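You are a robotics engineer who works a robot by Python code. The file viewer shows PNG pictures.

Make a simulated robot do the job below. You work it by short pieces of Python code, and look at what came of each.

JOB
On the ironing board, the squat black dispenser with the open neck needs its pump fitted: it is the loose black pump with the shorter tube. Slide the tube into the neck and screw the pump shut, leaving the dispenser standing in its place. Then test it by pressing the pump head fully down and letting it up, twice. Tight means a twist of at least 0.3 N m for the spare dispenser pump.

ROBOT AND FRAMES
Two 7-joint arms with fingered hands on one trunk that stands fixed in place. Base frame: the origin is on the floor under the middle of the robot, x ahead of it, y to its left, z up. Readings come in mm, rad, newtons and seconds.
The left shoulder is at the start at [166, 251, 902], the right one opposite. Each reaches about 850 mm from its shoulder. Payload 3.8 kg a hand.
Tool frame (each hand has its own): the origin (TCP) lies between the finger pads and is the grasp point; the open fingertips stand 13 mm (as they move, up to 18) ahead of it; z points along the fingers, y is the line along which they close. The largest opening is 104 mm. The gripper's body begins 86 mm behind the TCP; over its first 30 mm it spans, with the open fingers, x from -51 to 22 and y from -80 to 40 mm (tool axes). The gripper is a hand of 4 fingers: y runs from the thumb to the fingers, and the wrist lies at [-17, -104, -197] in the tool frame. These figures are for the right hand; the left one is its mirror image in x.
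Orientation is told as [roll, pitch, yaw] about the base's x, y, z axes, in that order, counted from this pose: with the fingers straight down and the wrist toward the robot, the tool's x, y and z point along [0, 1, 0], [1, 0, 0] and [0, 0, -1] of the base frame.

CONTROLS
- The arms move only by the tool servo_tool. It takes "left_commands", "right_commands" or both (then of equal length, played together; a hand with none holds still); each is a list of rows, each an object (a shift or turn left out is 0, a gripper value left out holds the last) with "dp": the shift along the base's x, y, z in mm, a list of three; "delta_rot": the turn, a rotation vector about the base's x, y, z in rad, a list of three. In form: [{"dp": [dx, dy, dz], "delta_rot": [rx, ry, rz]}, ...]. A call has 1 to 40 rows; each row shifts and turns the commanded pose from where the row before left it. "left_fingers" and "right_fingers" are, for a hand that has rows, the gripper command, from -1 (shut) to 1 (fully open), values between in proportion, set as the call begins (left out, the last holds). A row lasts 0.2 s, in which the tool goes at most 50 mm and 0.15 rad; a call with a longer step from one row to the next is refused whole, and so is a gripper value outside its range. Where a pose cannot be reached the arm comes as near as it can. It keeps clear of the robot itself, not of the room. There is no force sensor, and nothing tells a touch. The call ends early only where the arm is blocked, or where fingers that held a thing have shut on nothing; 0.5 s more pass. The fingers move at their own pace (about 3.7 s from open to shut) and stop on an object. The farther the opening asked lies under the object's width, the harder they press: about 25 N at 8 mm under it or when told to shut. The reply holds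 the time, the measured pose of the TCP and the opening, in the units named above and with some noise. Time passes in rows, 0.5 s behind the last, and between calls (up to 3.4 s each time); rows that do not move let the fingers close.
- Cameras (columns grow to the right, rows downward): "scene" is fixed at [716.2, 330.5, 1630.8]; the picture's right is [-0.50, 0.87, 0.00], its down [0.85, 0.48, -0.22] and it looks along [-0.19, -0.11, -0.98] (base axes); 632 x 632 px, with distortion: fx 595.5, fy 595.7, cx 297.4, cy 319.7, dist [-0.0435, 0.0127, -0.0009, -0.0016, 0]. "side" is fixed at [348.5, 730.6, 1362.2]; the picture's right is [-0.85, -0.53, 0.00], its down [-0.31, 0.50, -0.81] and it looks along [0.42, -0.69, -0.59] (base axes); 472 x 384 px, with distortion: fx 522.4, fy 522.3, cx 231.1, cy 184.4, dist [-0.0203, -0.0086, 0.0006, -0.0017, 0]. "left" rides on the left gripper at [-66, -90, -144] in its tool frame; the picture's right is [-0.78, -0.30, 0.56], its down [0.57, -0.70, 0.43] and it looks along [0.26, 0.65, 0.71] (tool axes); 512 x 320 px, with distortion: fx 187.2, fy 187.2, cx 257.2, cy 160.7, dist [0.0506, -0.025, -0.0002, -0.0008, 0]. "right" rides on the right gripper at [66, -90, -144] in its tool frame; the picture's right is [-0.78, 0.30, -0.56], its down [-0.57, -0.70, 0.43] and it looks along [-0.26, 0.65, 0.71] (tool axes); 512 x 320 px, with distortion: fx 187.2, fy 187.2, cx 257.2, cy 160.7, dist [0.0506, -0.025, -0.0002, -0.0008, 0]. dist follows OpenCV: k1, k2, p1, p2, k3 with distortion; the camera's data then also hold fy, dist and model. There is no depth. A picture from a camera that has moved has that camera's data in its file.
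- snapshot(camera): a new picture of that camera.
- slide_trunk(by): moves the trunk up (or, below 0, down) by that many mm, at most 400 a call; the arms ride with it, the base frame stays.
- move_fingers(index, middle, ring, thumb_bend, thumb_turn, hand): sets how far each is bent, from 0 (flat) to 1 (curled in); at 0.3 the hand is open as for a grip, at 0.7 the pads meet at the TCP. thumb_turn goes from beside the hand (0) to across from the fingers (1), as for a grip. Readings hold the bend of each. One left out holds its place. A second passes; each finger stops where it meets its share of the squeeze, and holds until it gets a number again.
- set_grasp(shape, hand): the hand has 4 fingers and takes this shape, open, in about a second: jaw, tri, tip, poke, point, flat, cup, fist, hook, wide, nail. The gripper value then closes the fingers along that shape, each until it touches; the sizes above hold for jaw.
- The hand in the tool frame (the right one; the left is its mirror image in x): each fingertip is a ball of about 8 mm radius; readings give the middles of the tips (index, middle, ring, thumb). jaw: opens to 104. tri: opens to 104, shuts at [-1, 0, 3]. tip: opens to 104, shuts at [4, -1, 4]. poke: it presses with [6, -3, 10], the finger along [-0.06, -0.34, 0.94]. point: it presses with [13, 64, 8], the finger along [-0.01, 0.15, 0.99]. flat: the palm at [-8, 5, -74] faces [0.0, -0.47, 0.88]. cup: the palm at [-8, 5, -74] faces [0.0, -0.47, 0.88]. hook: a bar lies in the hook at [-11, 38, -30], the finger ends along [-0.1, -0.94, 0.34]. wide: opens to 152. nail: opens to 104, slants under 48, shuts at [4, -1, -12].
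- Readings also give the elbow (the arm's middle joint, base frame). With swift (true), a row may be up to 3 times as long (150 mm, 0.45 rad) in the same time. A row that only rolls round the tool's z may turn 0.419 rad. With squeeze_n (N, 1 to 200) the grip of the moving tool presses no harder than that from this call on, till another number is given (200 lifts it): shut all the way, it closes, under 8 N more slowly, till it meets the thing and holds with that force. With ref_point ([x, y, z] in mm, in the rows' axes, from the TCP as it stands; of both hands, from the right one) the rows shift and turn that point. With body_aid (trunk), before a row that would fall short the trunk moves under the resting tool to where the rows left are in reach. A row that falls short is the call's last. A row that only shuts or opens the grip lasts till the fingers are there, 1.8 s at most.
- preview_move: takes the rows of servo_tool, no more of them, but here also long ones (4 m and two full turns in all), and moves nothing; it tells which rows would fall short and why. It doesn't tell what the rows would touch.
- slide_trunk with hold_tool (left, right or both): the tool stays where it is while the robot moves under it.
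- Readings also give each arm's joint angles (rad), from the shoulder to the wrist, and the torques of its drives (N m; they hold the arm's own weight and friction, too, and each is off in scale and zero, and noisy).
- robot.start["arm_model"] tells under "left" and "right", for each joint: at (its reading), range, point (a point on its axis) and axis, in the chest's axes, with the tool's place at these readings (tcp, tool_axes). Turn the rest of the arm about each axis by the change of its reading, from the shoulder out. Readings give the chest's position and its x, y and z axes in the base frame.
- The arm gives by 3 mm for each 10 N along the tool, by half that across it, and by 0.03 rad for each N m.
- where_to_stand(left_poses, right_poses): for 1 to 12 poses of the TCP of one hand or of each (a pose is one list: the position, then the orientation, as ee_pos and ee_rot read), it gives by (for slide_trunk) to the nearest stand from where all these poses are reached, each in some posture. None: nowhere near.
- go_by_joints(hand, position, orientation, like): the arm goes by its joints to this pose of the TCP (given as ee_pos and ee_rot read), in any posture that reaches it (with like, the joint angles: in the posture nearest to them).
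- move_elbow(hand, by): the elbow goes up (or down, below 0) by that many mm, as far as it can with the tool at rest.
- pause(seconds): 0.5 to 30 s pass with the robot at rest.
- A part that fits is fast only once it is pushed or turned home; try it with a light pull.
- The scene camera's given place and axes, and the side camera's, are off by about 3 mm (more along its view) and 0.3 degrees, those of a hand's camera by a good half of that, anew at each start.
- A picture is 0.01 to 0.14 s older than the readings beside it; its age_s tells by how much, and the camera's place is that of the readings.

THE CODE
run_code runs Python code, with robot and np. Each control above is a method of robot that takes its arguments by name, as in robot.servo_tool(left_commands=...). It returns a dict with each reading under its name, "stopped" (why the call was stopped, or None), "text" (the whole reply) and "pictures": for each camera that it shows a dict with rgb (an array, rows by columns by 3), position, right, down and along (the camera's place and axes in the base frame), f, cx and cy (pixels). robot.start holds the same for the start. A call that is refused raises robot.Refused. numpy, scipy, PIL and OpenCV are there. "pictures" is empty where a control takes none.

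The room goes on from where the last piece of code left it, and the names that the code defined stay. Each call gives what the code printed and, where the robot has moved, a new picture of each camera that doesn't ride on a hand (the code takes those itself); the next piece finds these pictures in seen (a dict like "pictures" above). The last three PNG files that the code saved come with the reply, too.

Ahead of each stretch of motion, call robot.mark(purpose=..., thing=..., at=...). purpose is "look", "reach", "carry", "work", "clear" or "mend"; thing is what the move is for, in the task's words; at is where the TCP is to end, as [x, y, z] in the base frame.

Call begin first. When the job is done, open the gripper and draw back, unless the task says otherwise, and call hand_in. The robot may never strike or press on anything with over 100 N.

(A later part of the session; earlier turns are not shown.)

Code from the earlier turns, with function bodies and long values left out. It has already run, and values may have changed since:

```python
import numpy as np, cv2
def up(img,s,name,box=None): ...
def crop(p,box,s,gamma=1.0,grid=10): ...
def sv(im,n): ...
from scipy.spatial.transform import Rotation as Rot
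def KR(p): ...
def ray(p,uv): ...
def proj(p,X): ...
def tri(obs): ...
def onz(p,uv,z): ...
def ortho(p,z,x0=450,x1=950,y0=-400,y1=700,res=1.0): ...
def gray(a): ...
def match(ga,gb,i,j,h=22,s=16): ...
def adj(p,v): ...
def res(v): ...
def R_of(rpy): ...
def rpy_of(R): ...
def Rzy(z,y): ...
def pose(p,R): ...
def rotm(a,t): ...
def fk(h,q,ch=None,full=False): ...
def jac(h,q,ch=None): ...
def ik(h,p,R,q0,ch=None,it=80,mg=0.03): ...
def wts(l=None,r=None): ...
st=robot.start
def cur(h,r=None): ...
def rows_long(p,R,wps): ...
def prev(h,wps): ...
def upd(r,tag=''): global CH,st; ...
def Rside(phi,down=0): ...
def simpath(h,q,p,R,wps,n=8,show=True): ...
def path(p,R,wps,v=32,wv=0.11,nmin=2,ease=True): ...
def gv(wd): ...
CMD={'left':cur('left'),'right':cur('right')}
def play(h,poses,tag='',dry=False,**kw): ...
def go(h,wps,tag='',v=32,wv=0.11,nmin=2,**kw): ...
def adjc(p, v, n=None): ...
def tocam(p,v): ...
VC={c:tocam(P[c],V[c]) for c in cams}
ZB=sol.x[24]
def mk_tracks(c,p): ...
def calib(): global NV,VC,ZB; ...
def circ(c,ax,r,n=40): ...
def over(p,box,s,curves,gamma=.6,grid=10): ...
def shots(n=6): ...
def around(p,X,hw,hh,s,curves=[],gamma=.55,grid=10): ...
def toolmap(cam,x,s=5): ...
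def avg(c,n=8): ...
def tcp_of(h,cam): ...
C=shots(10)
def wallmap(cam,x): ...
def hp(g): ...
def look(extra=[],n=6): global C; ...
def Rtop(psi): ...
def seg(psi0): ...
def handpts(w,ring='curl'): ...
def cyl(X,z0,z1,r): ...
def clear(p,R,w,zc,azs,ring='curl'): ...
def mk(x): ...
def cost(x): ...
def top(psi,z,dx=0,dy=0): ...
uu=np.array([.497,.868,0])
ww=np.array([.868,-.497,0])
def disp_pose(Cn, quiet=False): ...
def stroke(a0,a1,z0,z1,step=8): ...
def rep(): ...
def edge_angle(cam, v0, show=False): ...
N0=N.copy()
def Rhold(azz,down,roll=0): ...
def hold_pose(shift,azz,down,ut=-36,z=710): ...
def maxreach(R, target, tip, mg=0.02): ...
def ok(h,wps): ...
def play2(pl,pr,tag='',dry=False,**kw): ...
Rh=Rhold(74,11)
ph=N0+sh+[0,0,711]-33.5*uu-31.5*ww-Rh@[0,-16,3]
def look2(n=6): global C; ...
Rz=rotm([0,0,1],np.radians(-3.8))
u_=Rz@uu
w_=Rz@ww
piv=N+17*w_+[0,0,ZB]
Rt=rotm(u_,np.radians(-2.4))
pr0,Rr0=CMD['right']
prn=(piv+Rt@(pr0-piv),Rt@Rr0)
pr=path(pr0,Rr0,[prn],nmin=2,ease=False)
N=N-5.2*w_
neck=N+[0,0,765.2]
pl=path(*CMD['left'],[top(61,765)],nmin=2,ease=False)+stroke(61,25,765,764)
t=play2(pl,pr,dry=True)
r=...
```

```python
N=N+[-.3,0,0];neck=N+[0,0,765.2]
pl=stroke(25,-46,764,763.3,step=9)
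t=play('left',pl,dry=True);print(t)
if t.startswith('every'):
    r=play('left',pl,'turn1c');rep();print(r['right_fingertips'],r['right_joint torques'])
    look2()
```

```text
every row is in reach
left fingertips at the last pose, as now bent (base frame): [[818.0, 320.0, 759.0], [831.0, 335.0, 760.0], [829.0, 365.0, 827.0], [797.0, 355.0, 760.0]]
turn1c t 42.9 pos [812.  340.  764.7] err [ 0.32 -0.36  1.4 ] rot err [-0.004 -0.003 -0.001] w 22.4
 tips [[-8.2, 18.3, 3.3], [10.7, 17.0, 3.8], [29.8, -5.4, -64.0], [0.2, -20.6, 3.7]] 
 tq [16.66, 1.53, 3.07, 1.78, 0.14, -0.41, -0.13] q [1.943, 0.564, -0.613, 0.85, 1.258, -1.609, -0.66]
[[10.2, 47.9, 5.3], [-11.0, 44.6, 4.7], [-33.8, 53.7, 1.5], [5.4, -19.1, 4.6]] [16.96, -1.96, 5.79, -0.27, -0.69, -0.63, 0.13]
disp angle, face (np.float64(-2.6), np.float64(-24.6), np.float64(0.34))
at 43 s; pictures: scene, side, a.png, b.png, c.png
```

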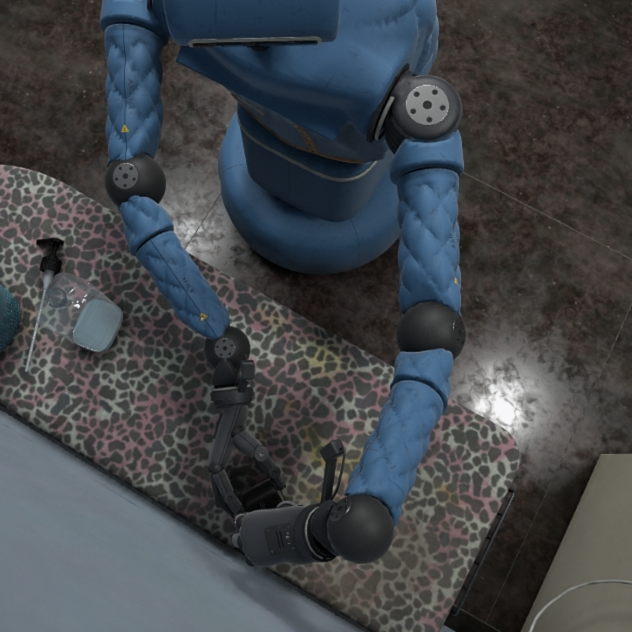

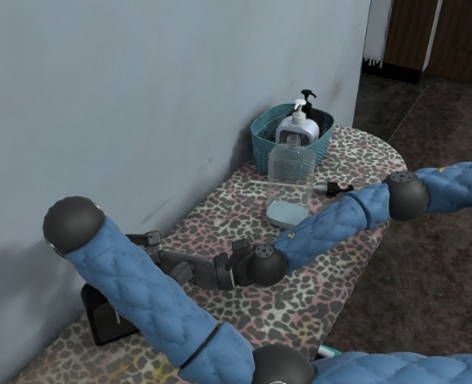

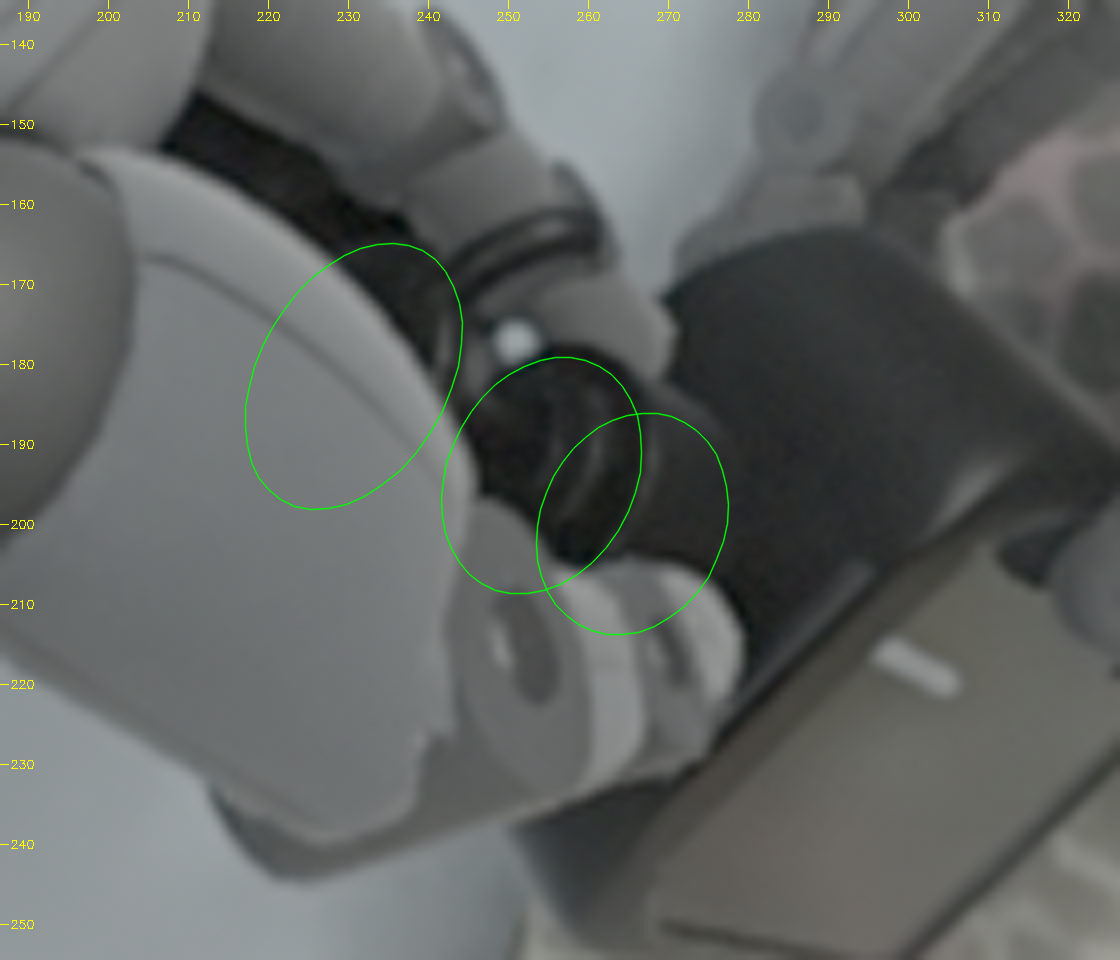

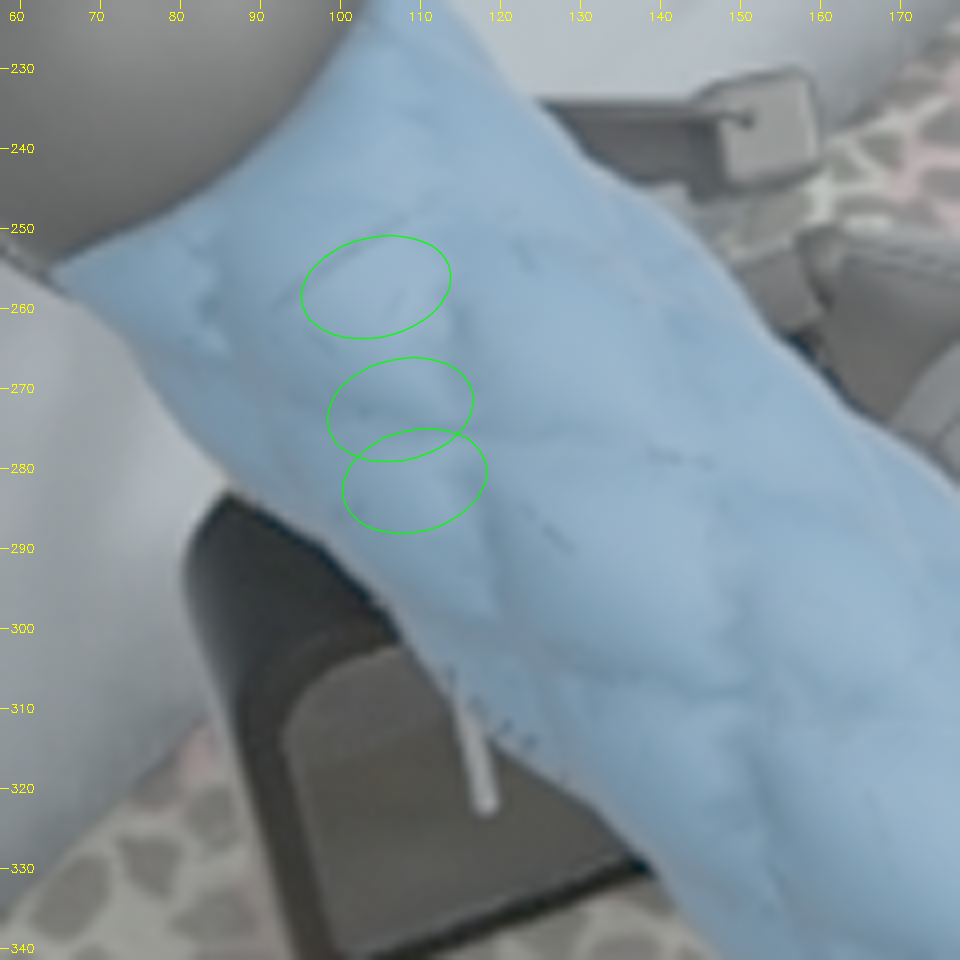

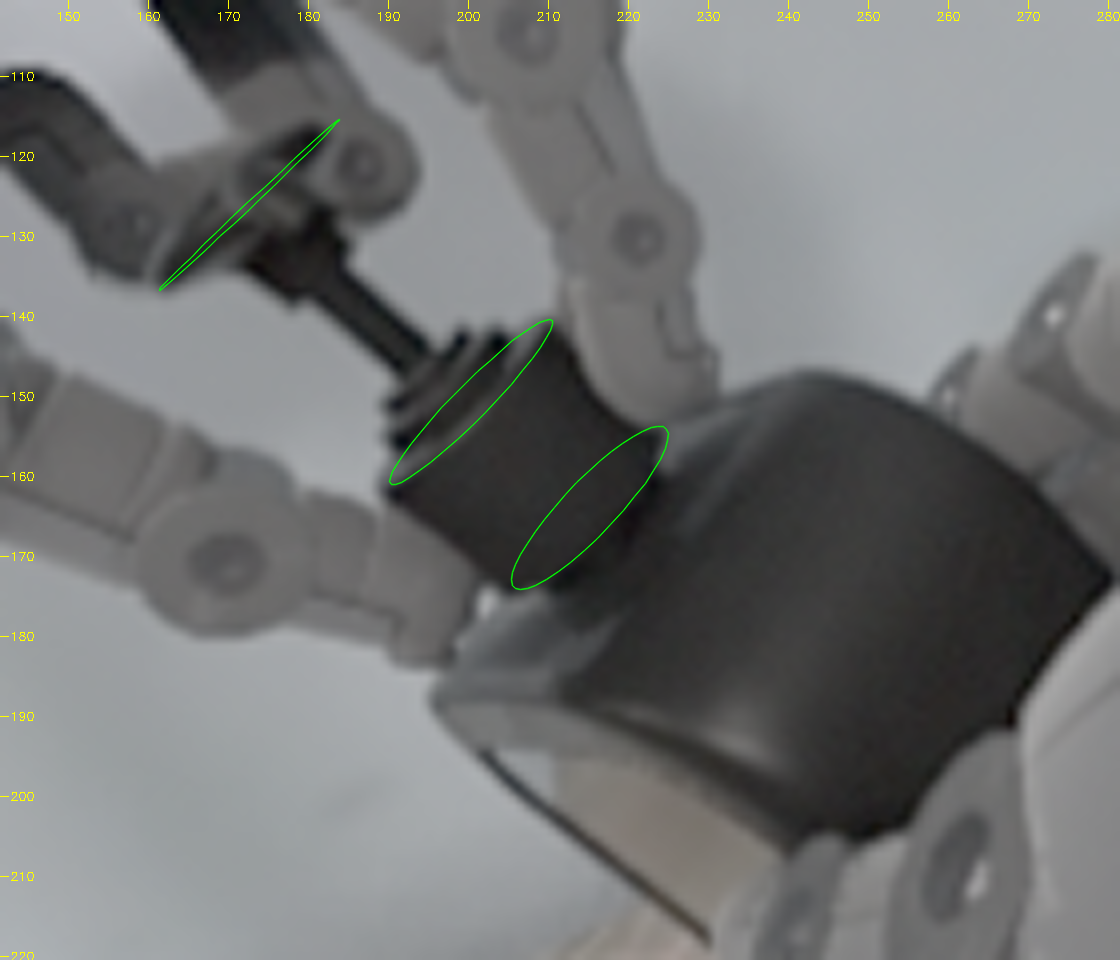

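```python
SIG=np.array([.45,.45,.3,.3,.06,.06,.055])
def wrench(h,q,dt,at,k=1):
    p,T,pts,axs=fk(h,q,None,True);at=np.array(at)-[4.7,1.6,-6]
    J=np.vstack([np.cross(axs,at-pts).T/1000,axs.T]);A=J.T/(SIG*k)[:,None]
    Pn=np.diag(1/np.array([8,8,15,.3,.3,2.])**2);Cv=np.linalg.inv(A.T@A+Pn)
    return Cv@A.T@(np.array(dt)/(SIG*k)),np.sqrt(np.diag(Cv))
def tq(h): return np.array(st[h+'_joint torques'])
Cend=[C];tl,tr=tq('left'),tq('right')
r=play('left',[CMD['left']],'open',f=gv(50))
print('L',*wrench('left',st['left_joint angles'],tl-tq('left'),N+[0,0,761]),'\nR',*wrench('right',st['right_joint angles'],tr-tq('right'),N+[0,0,761]))
look2();Copen=[C]
def back(a0,a1,z0,z1,azs,step=16):
    n=int(np.ceil(abs(a1-a0)/step))+1;w=np.ones(n);w[[0,-1]]=.5;s=np.cumsum(w)/w.sum();out=[]
    for k in s:
        psi=a0+(a1-a0)*k;al=(azs-psi)%360;env=min(1,k*6,(1-k)*6)
        bt=np.exp(-((al-180)/40)**2)*env;br=np.exp(-((al-75)/50)**2)*env
        out.append(top(psi,z0+(z1-z0)*k+4*br,dx=6*br,dy=-3*bt))
    return out
pl=back(-46,80,763.3,764.5,-131)
for p_,R_ in pl: print(round(np.degrees(rpy_of(R_)[2])),clear(p_,R_,50,760.5,-131))
print('closed',clear(*top(80,764.5),23,760.5,-131))
print(play('left',pl,dry=True))
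```

```text
open t 44.5 pos [810.6 340.6 763. ] err [-1.08  0.24 -0.3 ] rot err [-0.001 -0.002 -0.001] w 50.6
L [-2.27   0.742 -4.135 -0.005  0.012 -0.081] [1.307 0.681 0.75  0.138 0.275 0.149] 
R [ 3.787  0.622  2.168 -0.146  0.084  0.042] [2.198 2.464 0.716 0.183 0.173 0.186]
disp angle, face (np.float64(-3.1), np.float64(-24.0), np.float64(0.34))
-38 [11.4  8.5 29.3  7.6 29.1]
-22 [11.3  8.5 25.6  7.7 24.8]
-7 [11.   8.5 20.7  6.7 24.5]
9 [10.3  8.5 14.3  6.8 24.8]
25 [ 9.4  8.5  8.7  7.  26.5]
41 [ 8.7  8.6  5.3  7.1 31.6]
56 [ 8.6  8.7  5.4  7.4 39.6]
72 [10.6  8.7  7.9  7.5 49.7]
80 [11.4  8.5 10.4  7.5 55.9]
closed [-1.3  7.5  4.4  7.5 57. ]
every row is in reach
left fingertips at the last pose, as now bent (base frame): [[829.0, 370.0, 760.0], [808.0, 373.0, 761.0], [782.0, 337.0, 819.0], [807.0, 305.0, 761.0]]
at 45 s; pictures: scene, side, a.png, b.png, c.png
```

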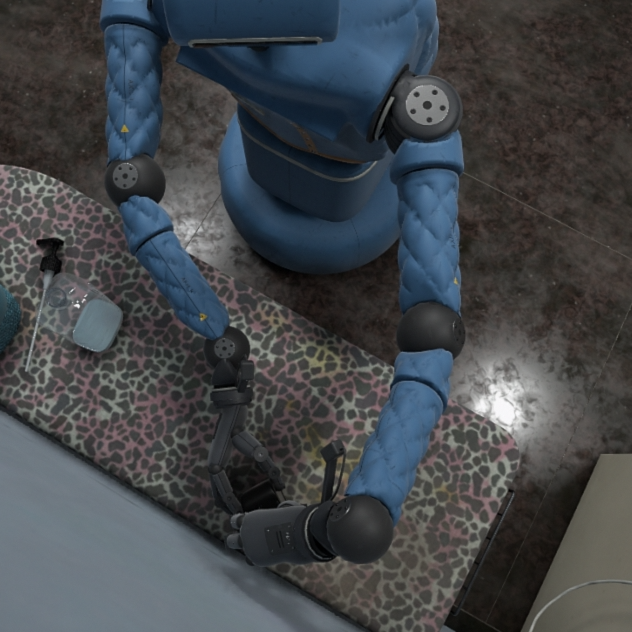

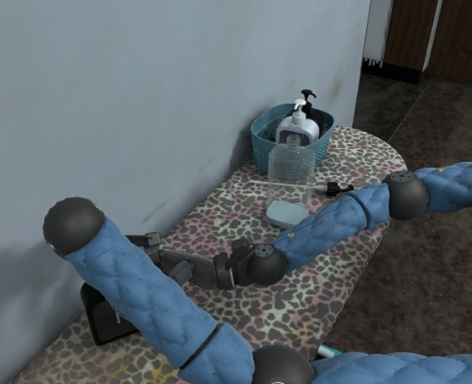

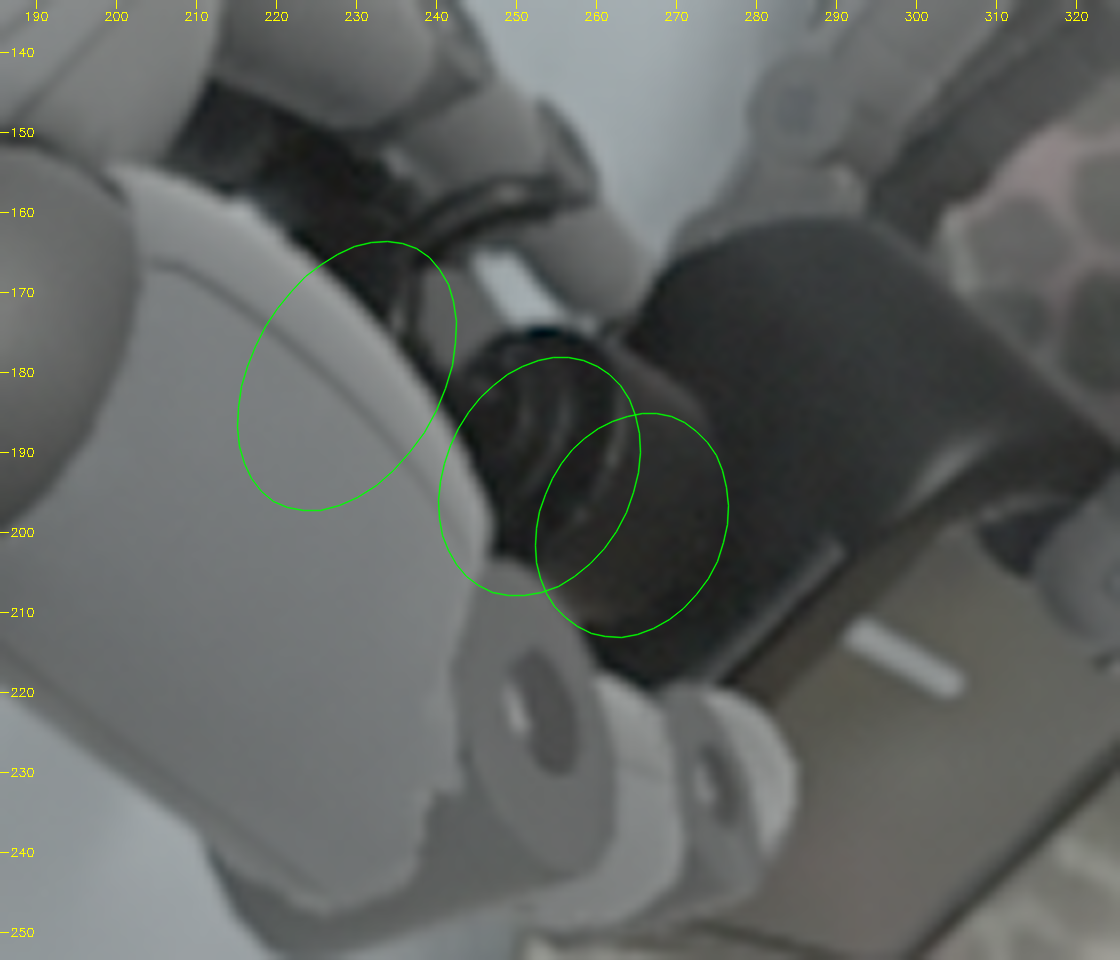

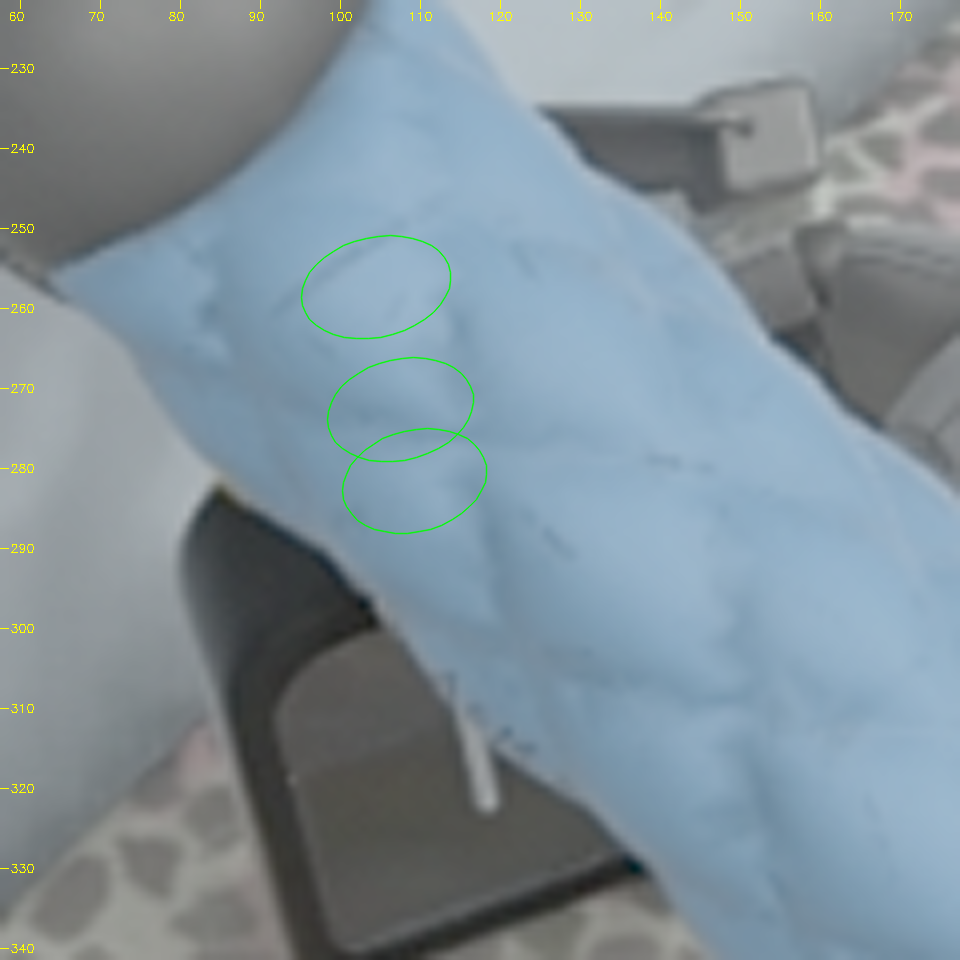

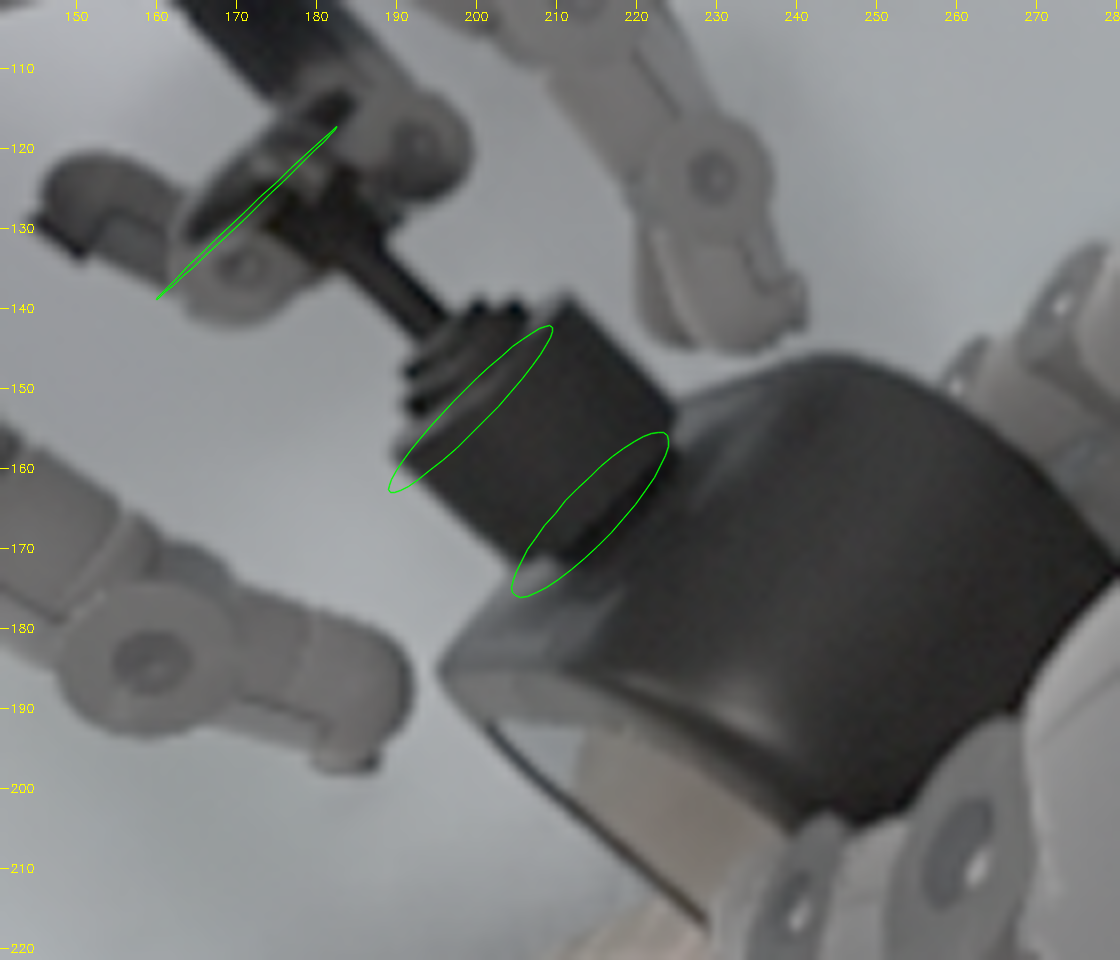

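```python
pr0,Rr0=CMD['right'];Rt=rotm(u_,np.radians(-1.5))
pr=path(pr0,Rr0,[(pr0-1.3*w_+[0,0,-2.0],Rt@Rr0)],nmin=3,ease=False)
t=play2(pl,pr,dry=True);print(t[:200])
if t.startswith('every'):
    r=play2(pl,pr,'back1');rep();print(r['right_fingertips'],r['right_joint torques'])
    look2()
```

```text
every row is in reach
left fingertips at the last pose, as now bent (base frame): [[829.0, 370.0, 760.0], [808.0, 373.0, 761.0], [782.0, 337.0, 819.0], [807.0, 305.0, 761.0]]
right fingertips at the l
Traceback (most recent call last):
  File "code38", line 6, in <module>
    r=play2(pl,pr,'back1');rep();print(r['right_fingertips'],r['right_joint torques'])
  File "code32", line 6, in play2
    r=upd(robot.servo_tool(**a_,**kw),tag)
          ~~~~~~~~~~~~~~~~^^^^^^^^^^^
Refused: row 8 steps farther than a row can; nothing moved
at 45 s; pictures: scene, side
```

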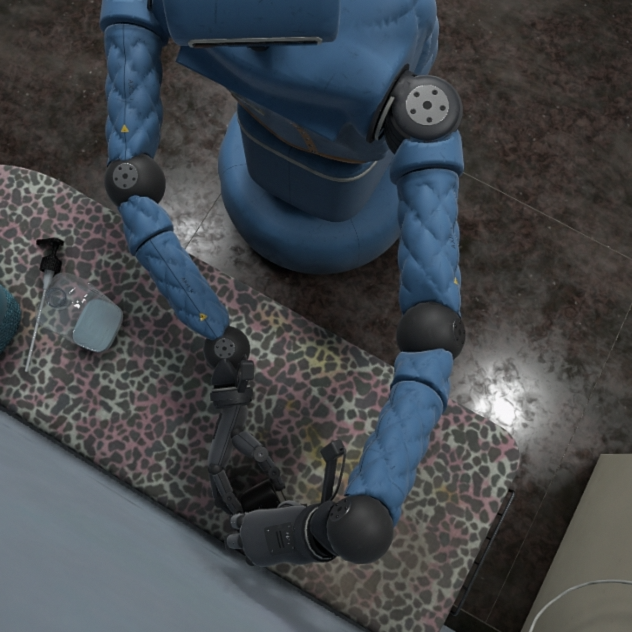

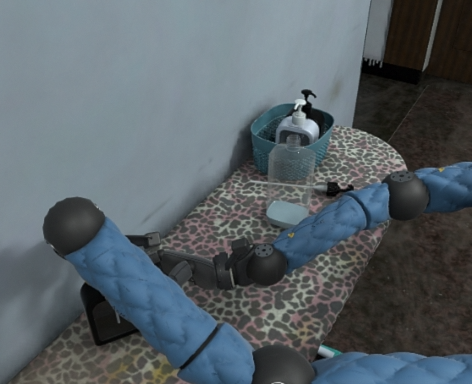

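```python
def legal(h,poses):
    out=[];p,R=CMD[h]
    for p2,R2 in poses:
        rv=Rot.from_matrix(R2@R.T).as_rotvec();an=np.linalg.norm(rv)
        n=int(np.ceil(an/.148)) if (an>.148 and np.linalg.norm(p2-p)>1.4) else 1
        for k in range(1,n+1): out.append((p+(p2-p)*k/n,Rot.from_rotvec(rv*k/n).as_matrix()@R))
        p,R=p2,R2
    return out
print([round(np.linalg.norm(x['dp']),2) for x in rows_long(*CMD['left'],pl)])
r=play2(legal('left',pl),pr,'back1');rep();print(r['right_fingertips'],r['right_joint torques'])
look2()
```

```text
[np.float64(0.2), np.float64(0.39), np.float64(0.45), np.float64(0.74), np.float64(1.1), np.float64(1.16), np.float64(1.05), np.float64(2.38), np.float64(0.96)]
back1 left t 47.0 pos [812.3 339.1 766.4] err [-1.199  0.42   1.9  ] rot err [0.002 0.002 0.007] w 50.6
back1 right t 47.0 pos [785.7 316.9 708.5] err [ 1.519 -2.897  0.291] rot err [ 0.01   0.015 -0.   ] w 53.8
 tips [[-10.5, 32.7, 4.7], [11.1, 32.6, 4.0], [29.8, -7.0, -53.2], [0.8, -34.7, 2.2]] 
 tq [19.56, 0.91, 4.44, 1.29, -0.77, -0.19, -0.07] q [2.105, 0.34, -1.105, 0.836, 0.557, -2.03, 1.55]
[[10.3, 48.7, 5.1], [-11.0, 44.6, 4.7], [-33.8, 53.7, 1.5], [7.6, -19.3, 5.8]] [14.93, -2.18, 4.27, 1.2, -0.37, -0.28, -0.12]
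disp angle, face (np.float64(-2.8), np.float64(-25.1), np.float64(0.32))
at 47 s; pictures: scene, side, a.png, b.png, c.png
```

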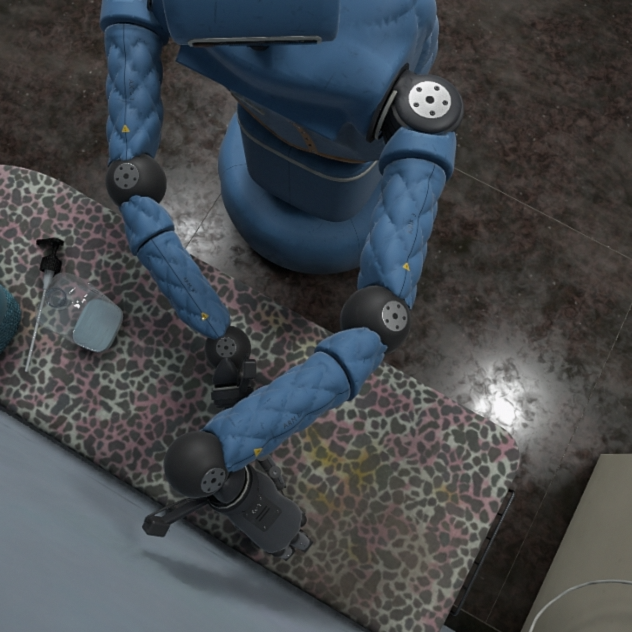

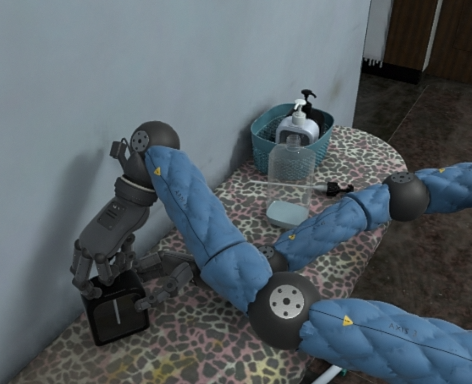

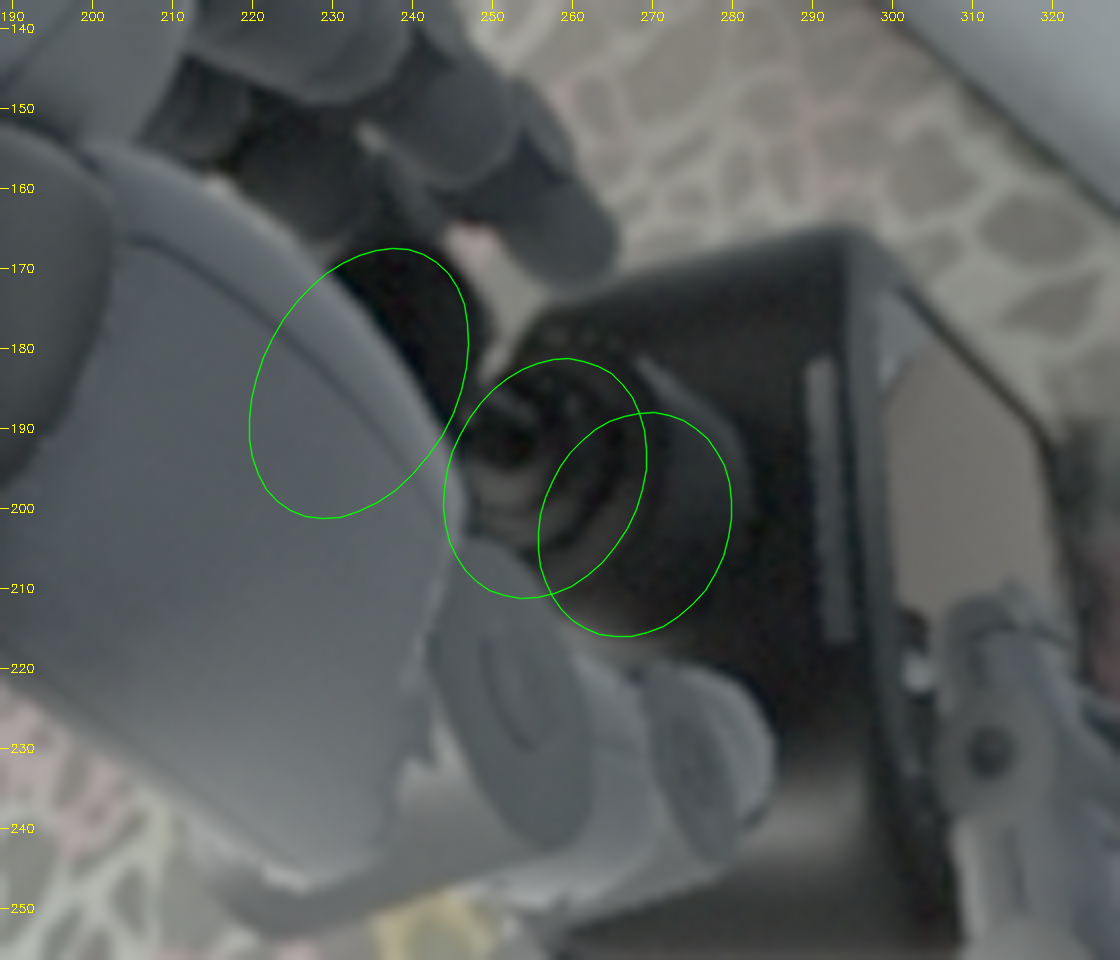

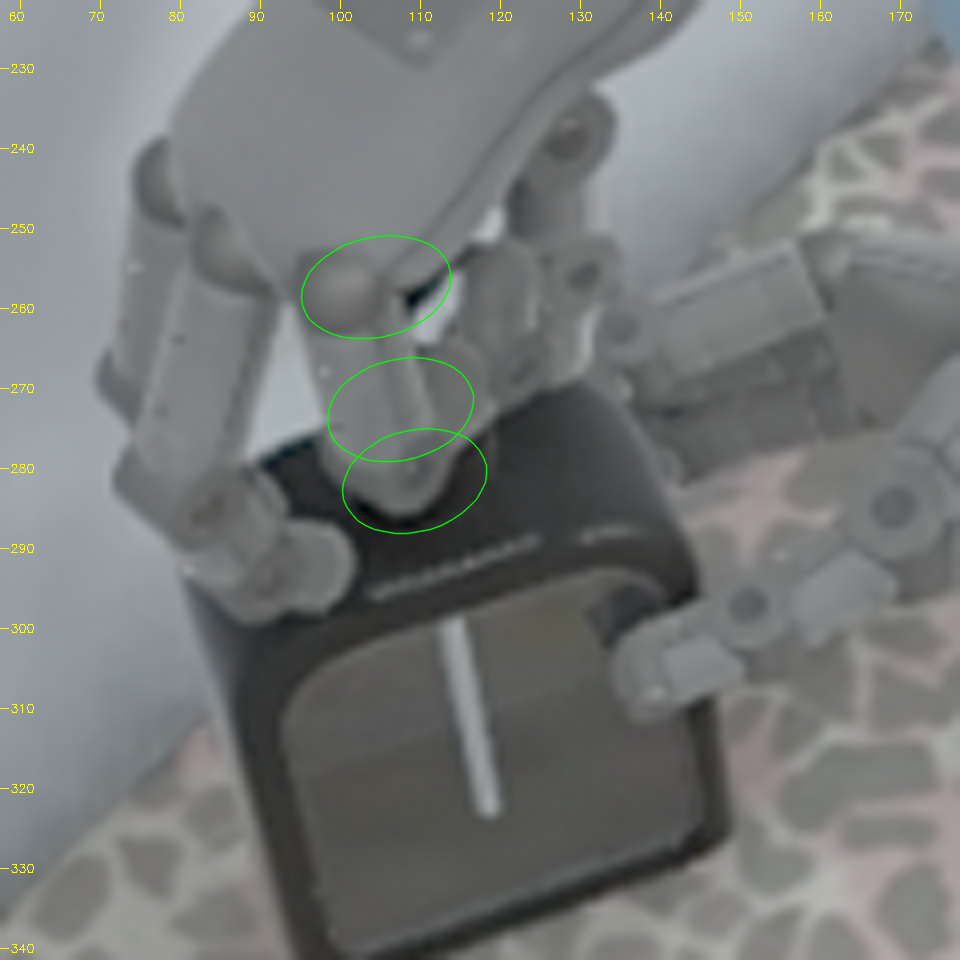

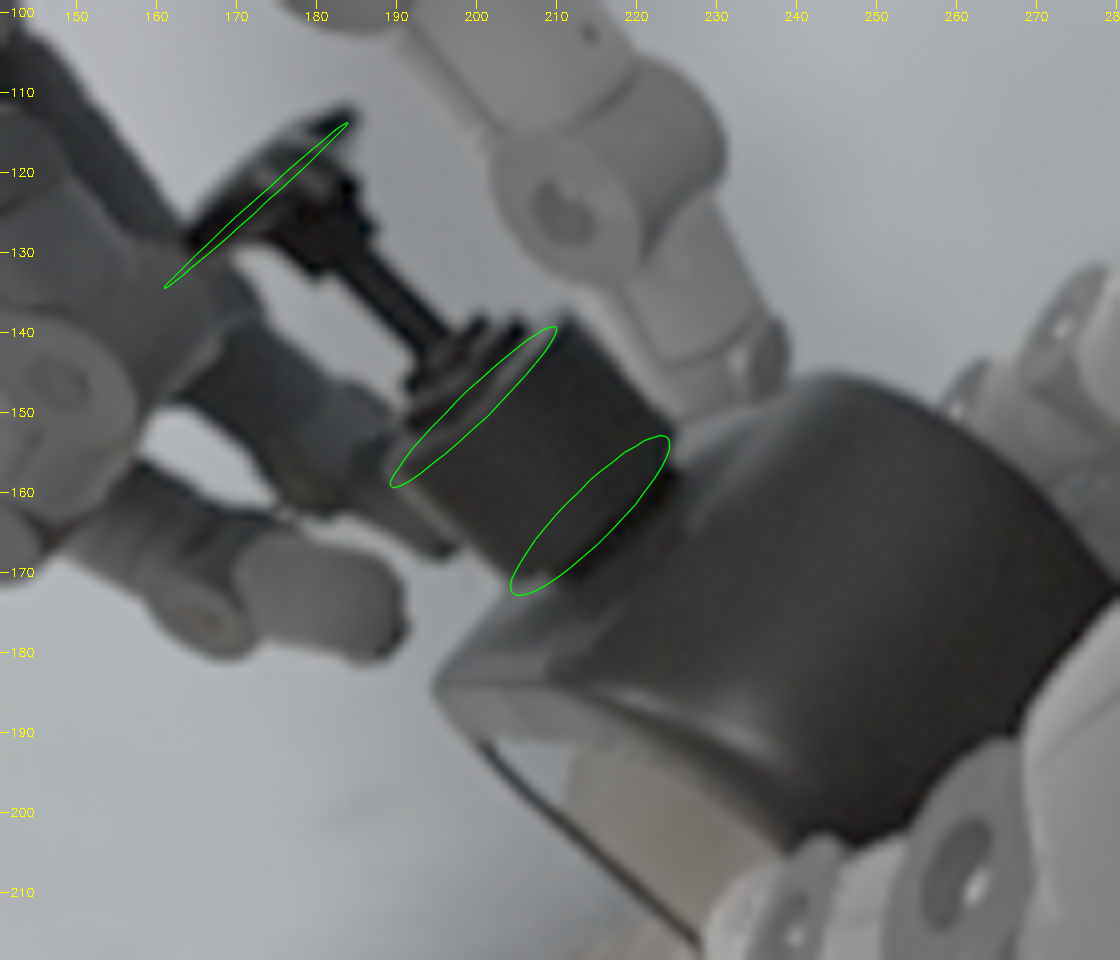

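```python
N=N+0.6*w_;neck=N+[0,0,765.2]
def screw(angs,z0,z1,tag):
    zs=np.interp(angs,[angs[-1],angs[0]],[z1,z0])
    for i in range(len(angs)-1):
        r=play('left',legal('left',stroke(angs[i],angs[i+1],zs[i],zs[i+1],step=8.4)),tag);rep()
        s1=adjc(avg('side',4),VC['side'])
        try: an=edge_angle(s1,[*(N-N0)[:2],-3])
        except Exception as e: an=(99,)
        print(' right',r['right_fingertips'],r['right_joint torques'],'disp',an)
        if r['stopped'] or tq('left')[6]<-0.27 or abs(an[0]+2.8)>2.5: print('resistance');return False
    return True
r=play('left',[top(80,763.8)],'grip',f=-1,squeeze_n=18);rep()
screw([80,38,-4,-46],763.8,762.3,'turn2')
look2()
```

```text
grip t 49.1 pos [814.5 338.5 763.7] err [ 0.502  0.153 -0.1  ] rot err [0.    0.002 0.001] w 23.7
 tips [[-8.2, 18.0, 3.9], [10.7, 17.6, 2.6], [29.5, -7.4, -57.6], [-0.8, -21.5, 3.6]] 
 tq [20.22, 0.25, 4.28, 1.25, -0.74, -0.09, -0.03] q [2.101, 0.337, -1.103, 0.829, 0.553, -2.025, 1.546]
turn2 t 50.7 pos [811.8 338.9 763.8] err [-1.203  0.54   0.5  ] rot err [ 0.004  0.    -0.002] w 22.2
 tips [[-7.4, 19.1, 3.8], [10.2, 17.3, 4.0], [29.6, -4.9, -63.9], [-0.1, -21.0, 2.2]] 
 tq [18.07, 1.07, 6.57, 1.24, -0.26, -0.07, -0.16] q [2.007, 0.616, -1.045, 1.281, 0.738, -1.756, 1.059]
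 right [[10.3, 48.7, 5.1], [-11.0, 44.6, 4.7], [-33.8, 53.7, 1.5], [6.3, -19.8, 4.6]] [15.26, -0.46, 4.75, -0.68, -0.48, -0.69, -0.05] disp (np.float64(-2.8), np.float64(-25.7), np.float64(0.34))
turn2 t 52.4 pos [812.3 339.3 763.4] err [0.028 0.264 0.6  ] rot err [ 0.009 -0.004 -0.005] w 22.1
 tips [[-7.4, 19.1, 3.8], [10.2, 17.3, 4.0], [29.6, -4.9, -63.9], [-0.1, -21.0, 2.2]] 
 tq [18.84, 1.15, 7.02, 1.01, -0.07, 0.33, -0.11] q [1.953, 0.737, -0.941, 1.279, 1.072, -1.456, 0.323]
 right [[10.3, 48.7, 5.1], [-11.0, 44.6, 4.7], [-33.8, 53.7, 1.5], [6.3, -19.8, 4.6]] [15.57, -1.03, 5.22, -0.47, -0.37, -0.63, 0.0] disp (np.float64(-3.0), np.float64(-25.3), np.float64(0.37))
turn2 t 53.8 pos [811.2 340.6 762.2] err [-0.98   0.572 -0.1  ] rot err [-0.002 -0.003 -0.001] w 22.1
 tips [[-8.1, 17.8, 4.6], [10.2, 17.3, 4.0], [29.6, -4.9, -63.9], [1.1, -20.9, 1.7]] 
 tq [19.34, 1.97, 5.0, 1.94, 0.23, -0.06, -0.06] q [1.998, 0.627, -0.827, 0.86, 1.436, -1.524, -0.635]
 right [[11.9, 47.8, 5.3], [-11.0, 44.6, 4.7], [-33.8, 53.7, 1.5], [6.3, -19.8, 4.6]] [15.14, -0.48, 4.83, -0.5, -0.29, -0.79, 0.09] disp (np.float64(-1.7), np.float64(-26.2), np.float64(0.29))
disp angle, face (np.float64(-1.7), np.float64(-26.2), np.float64(0.28))
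at 54 s; pictures: scene, side, a.png, b.png, c.png
```

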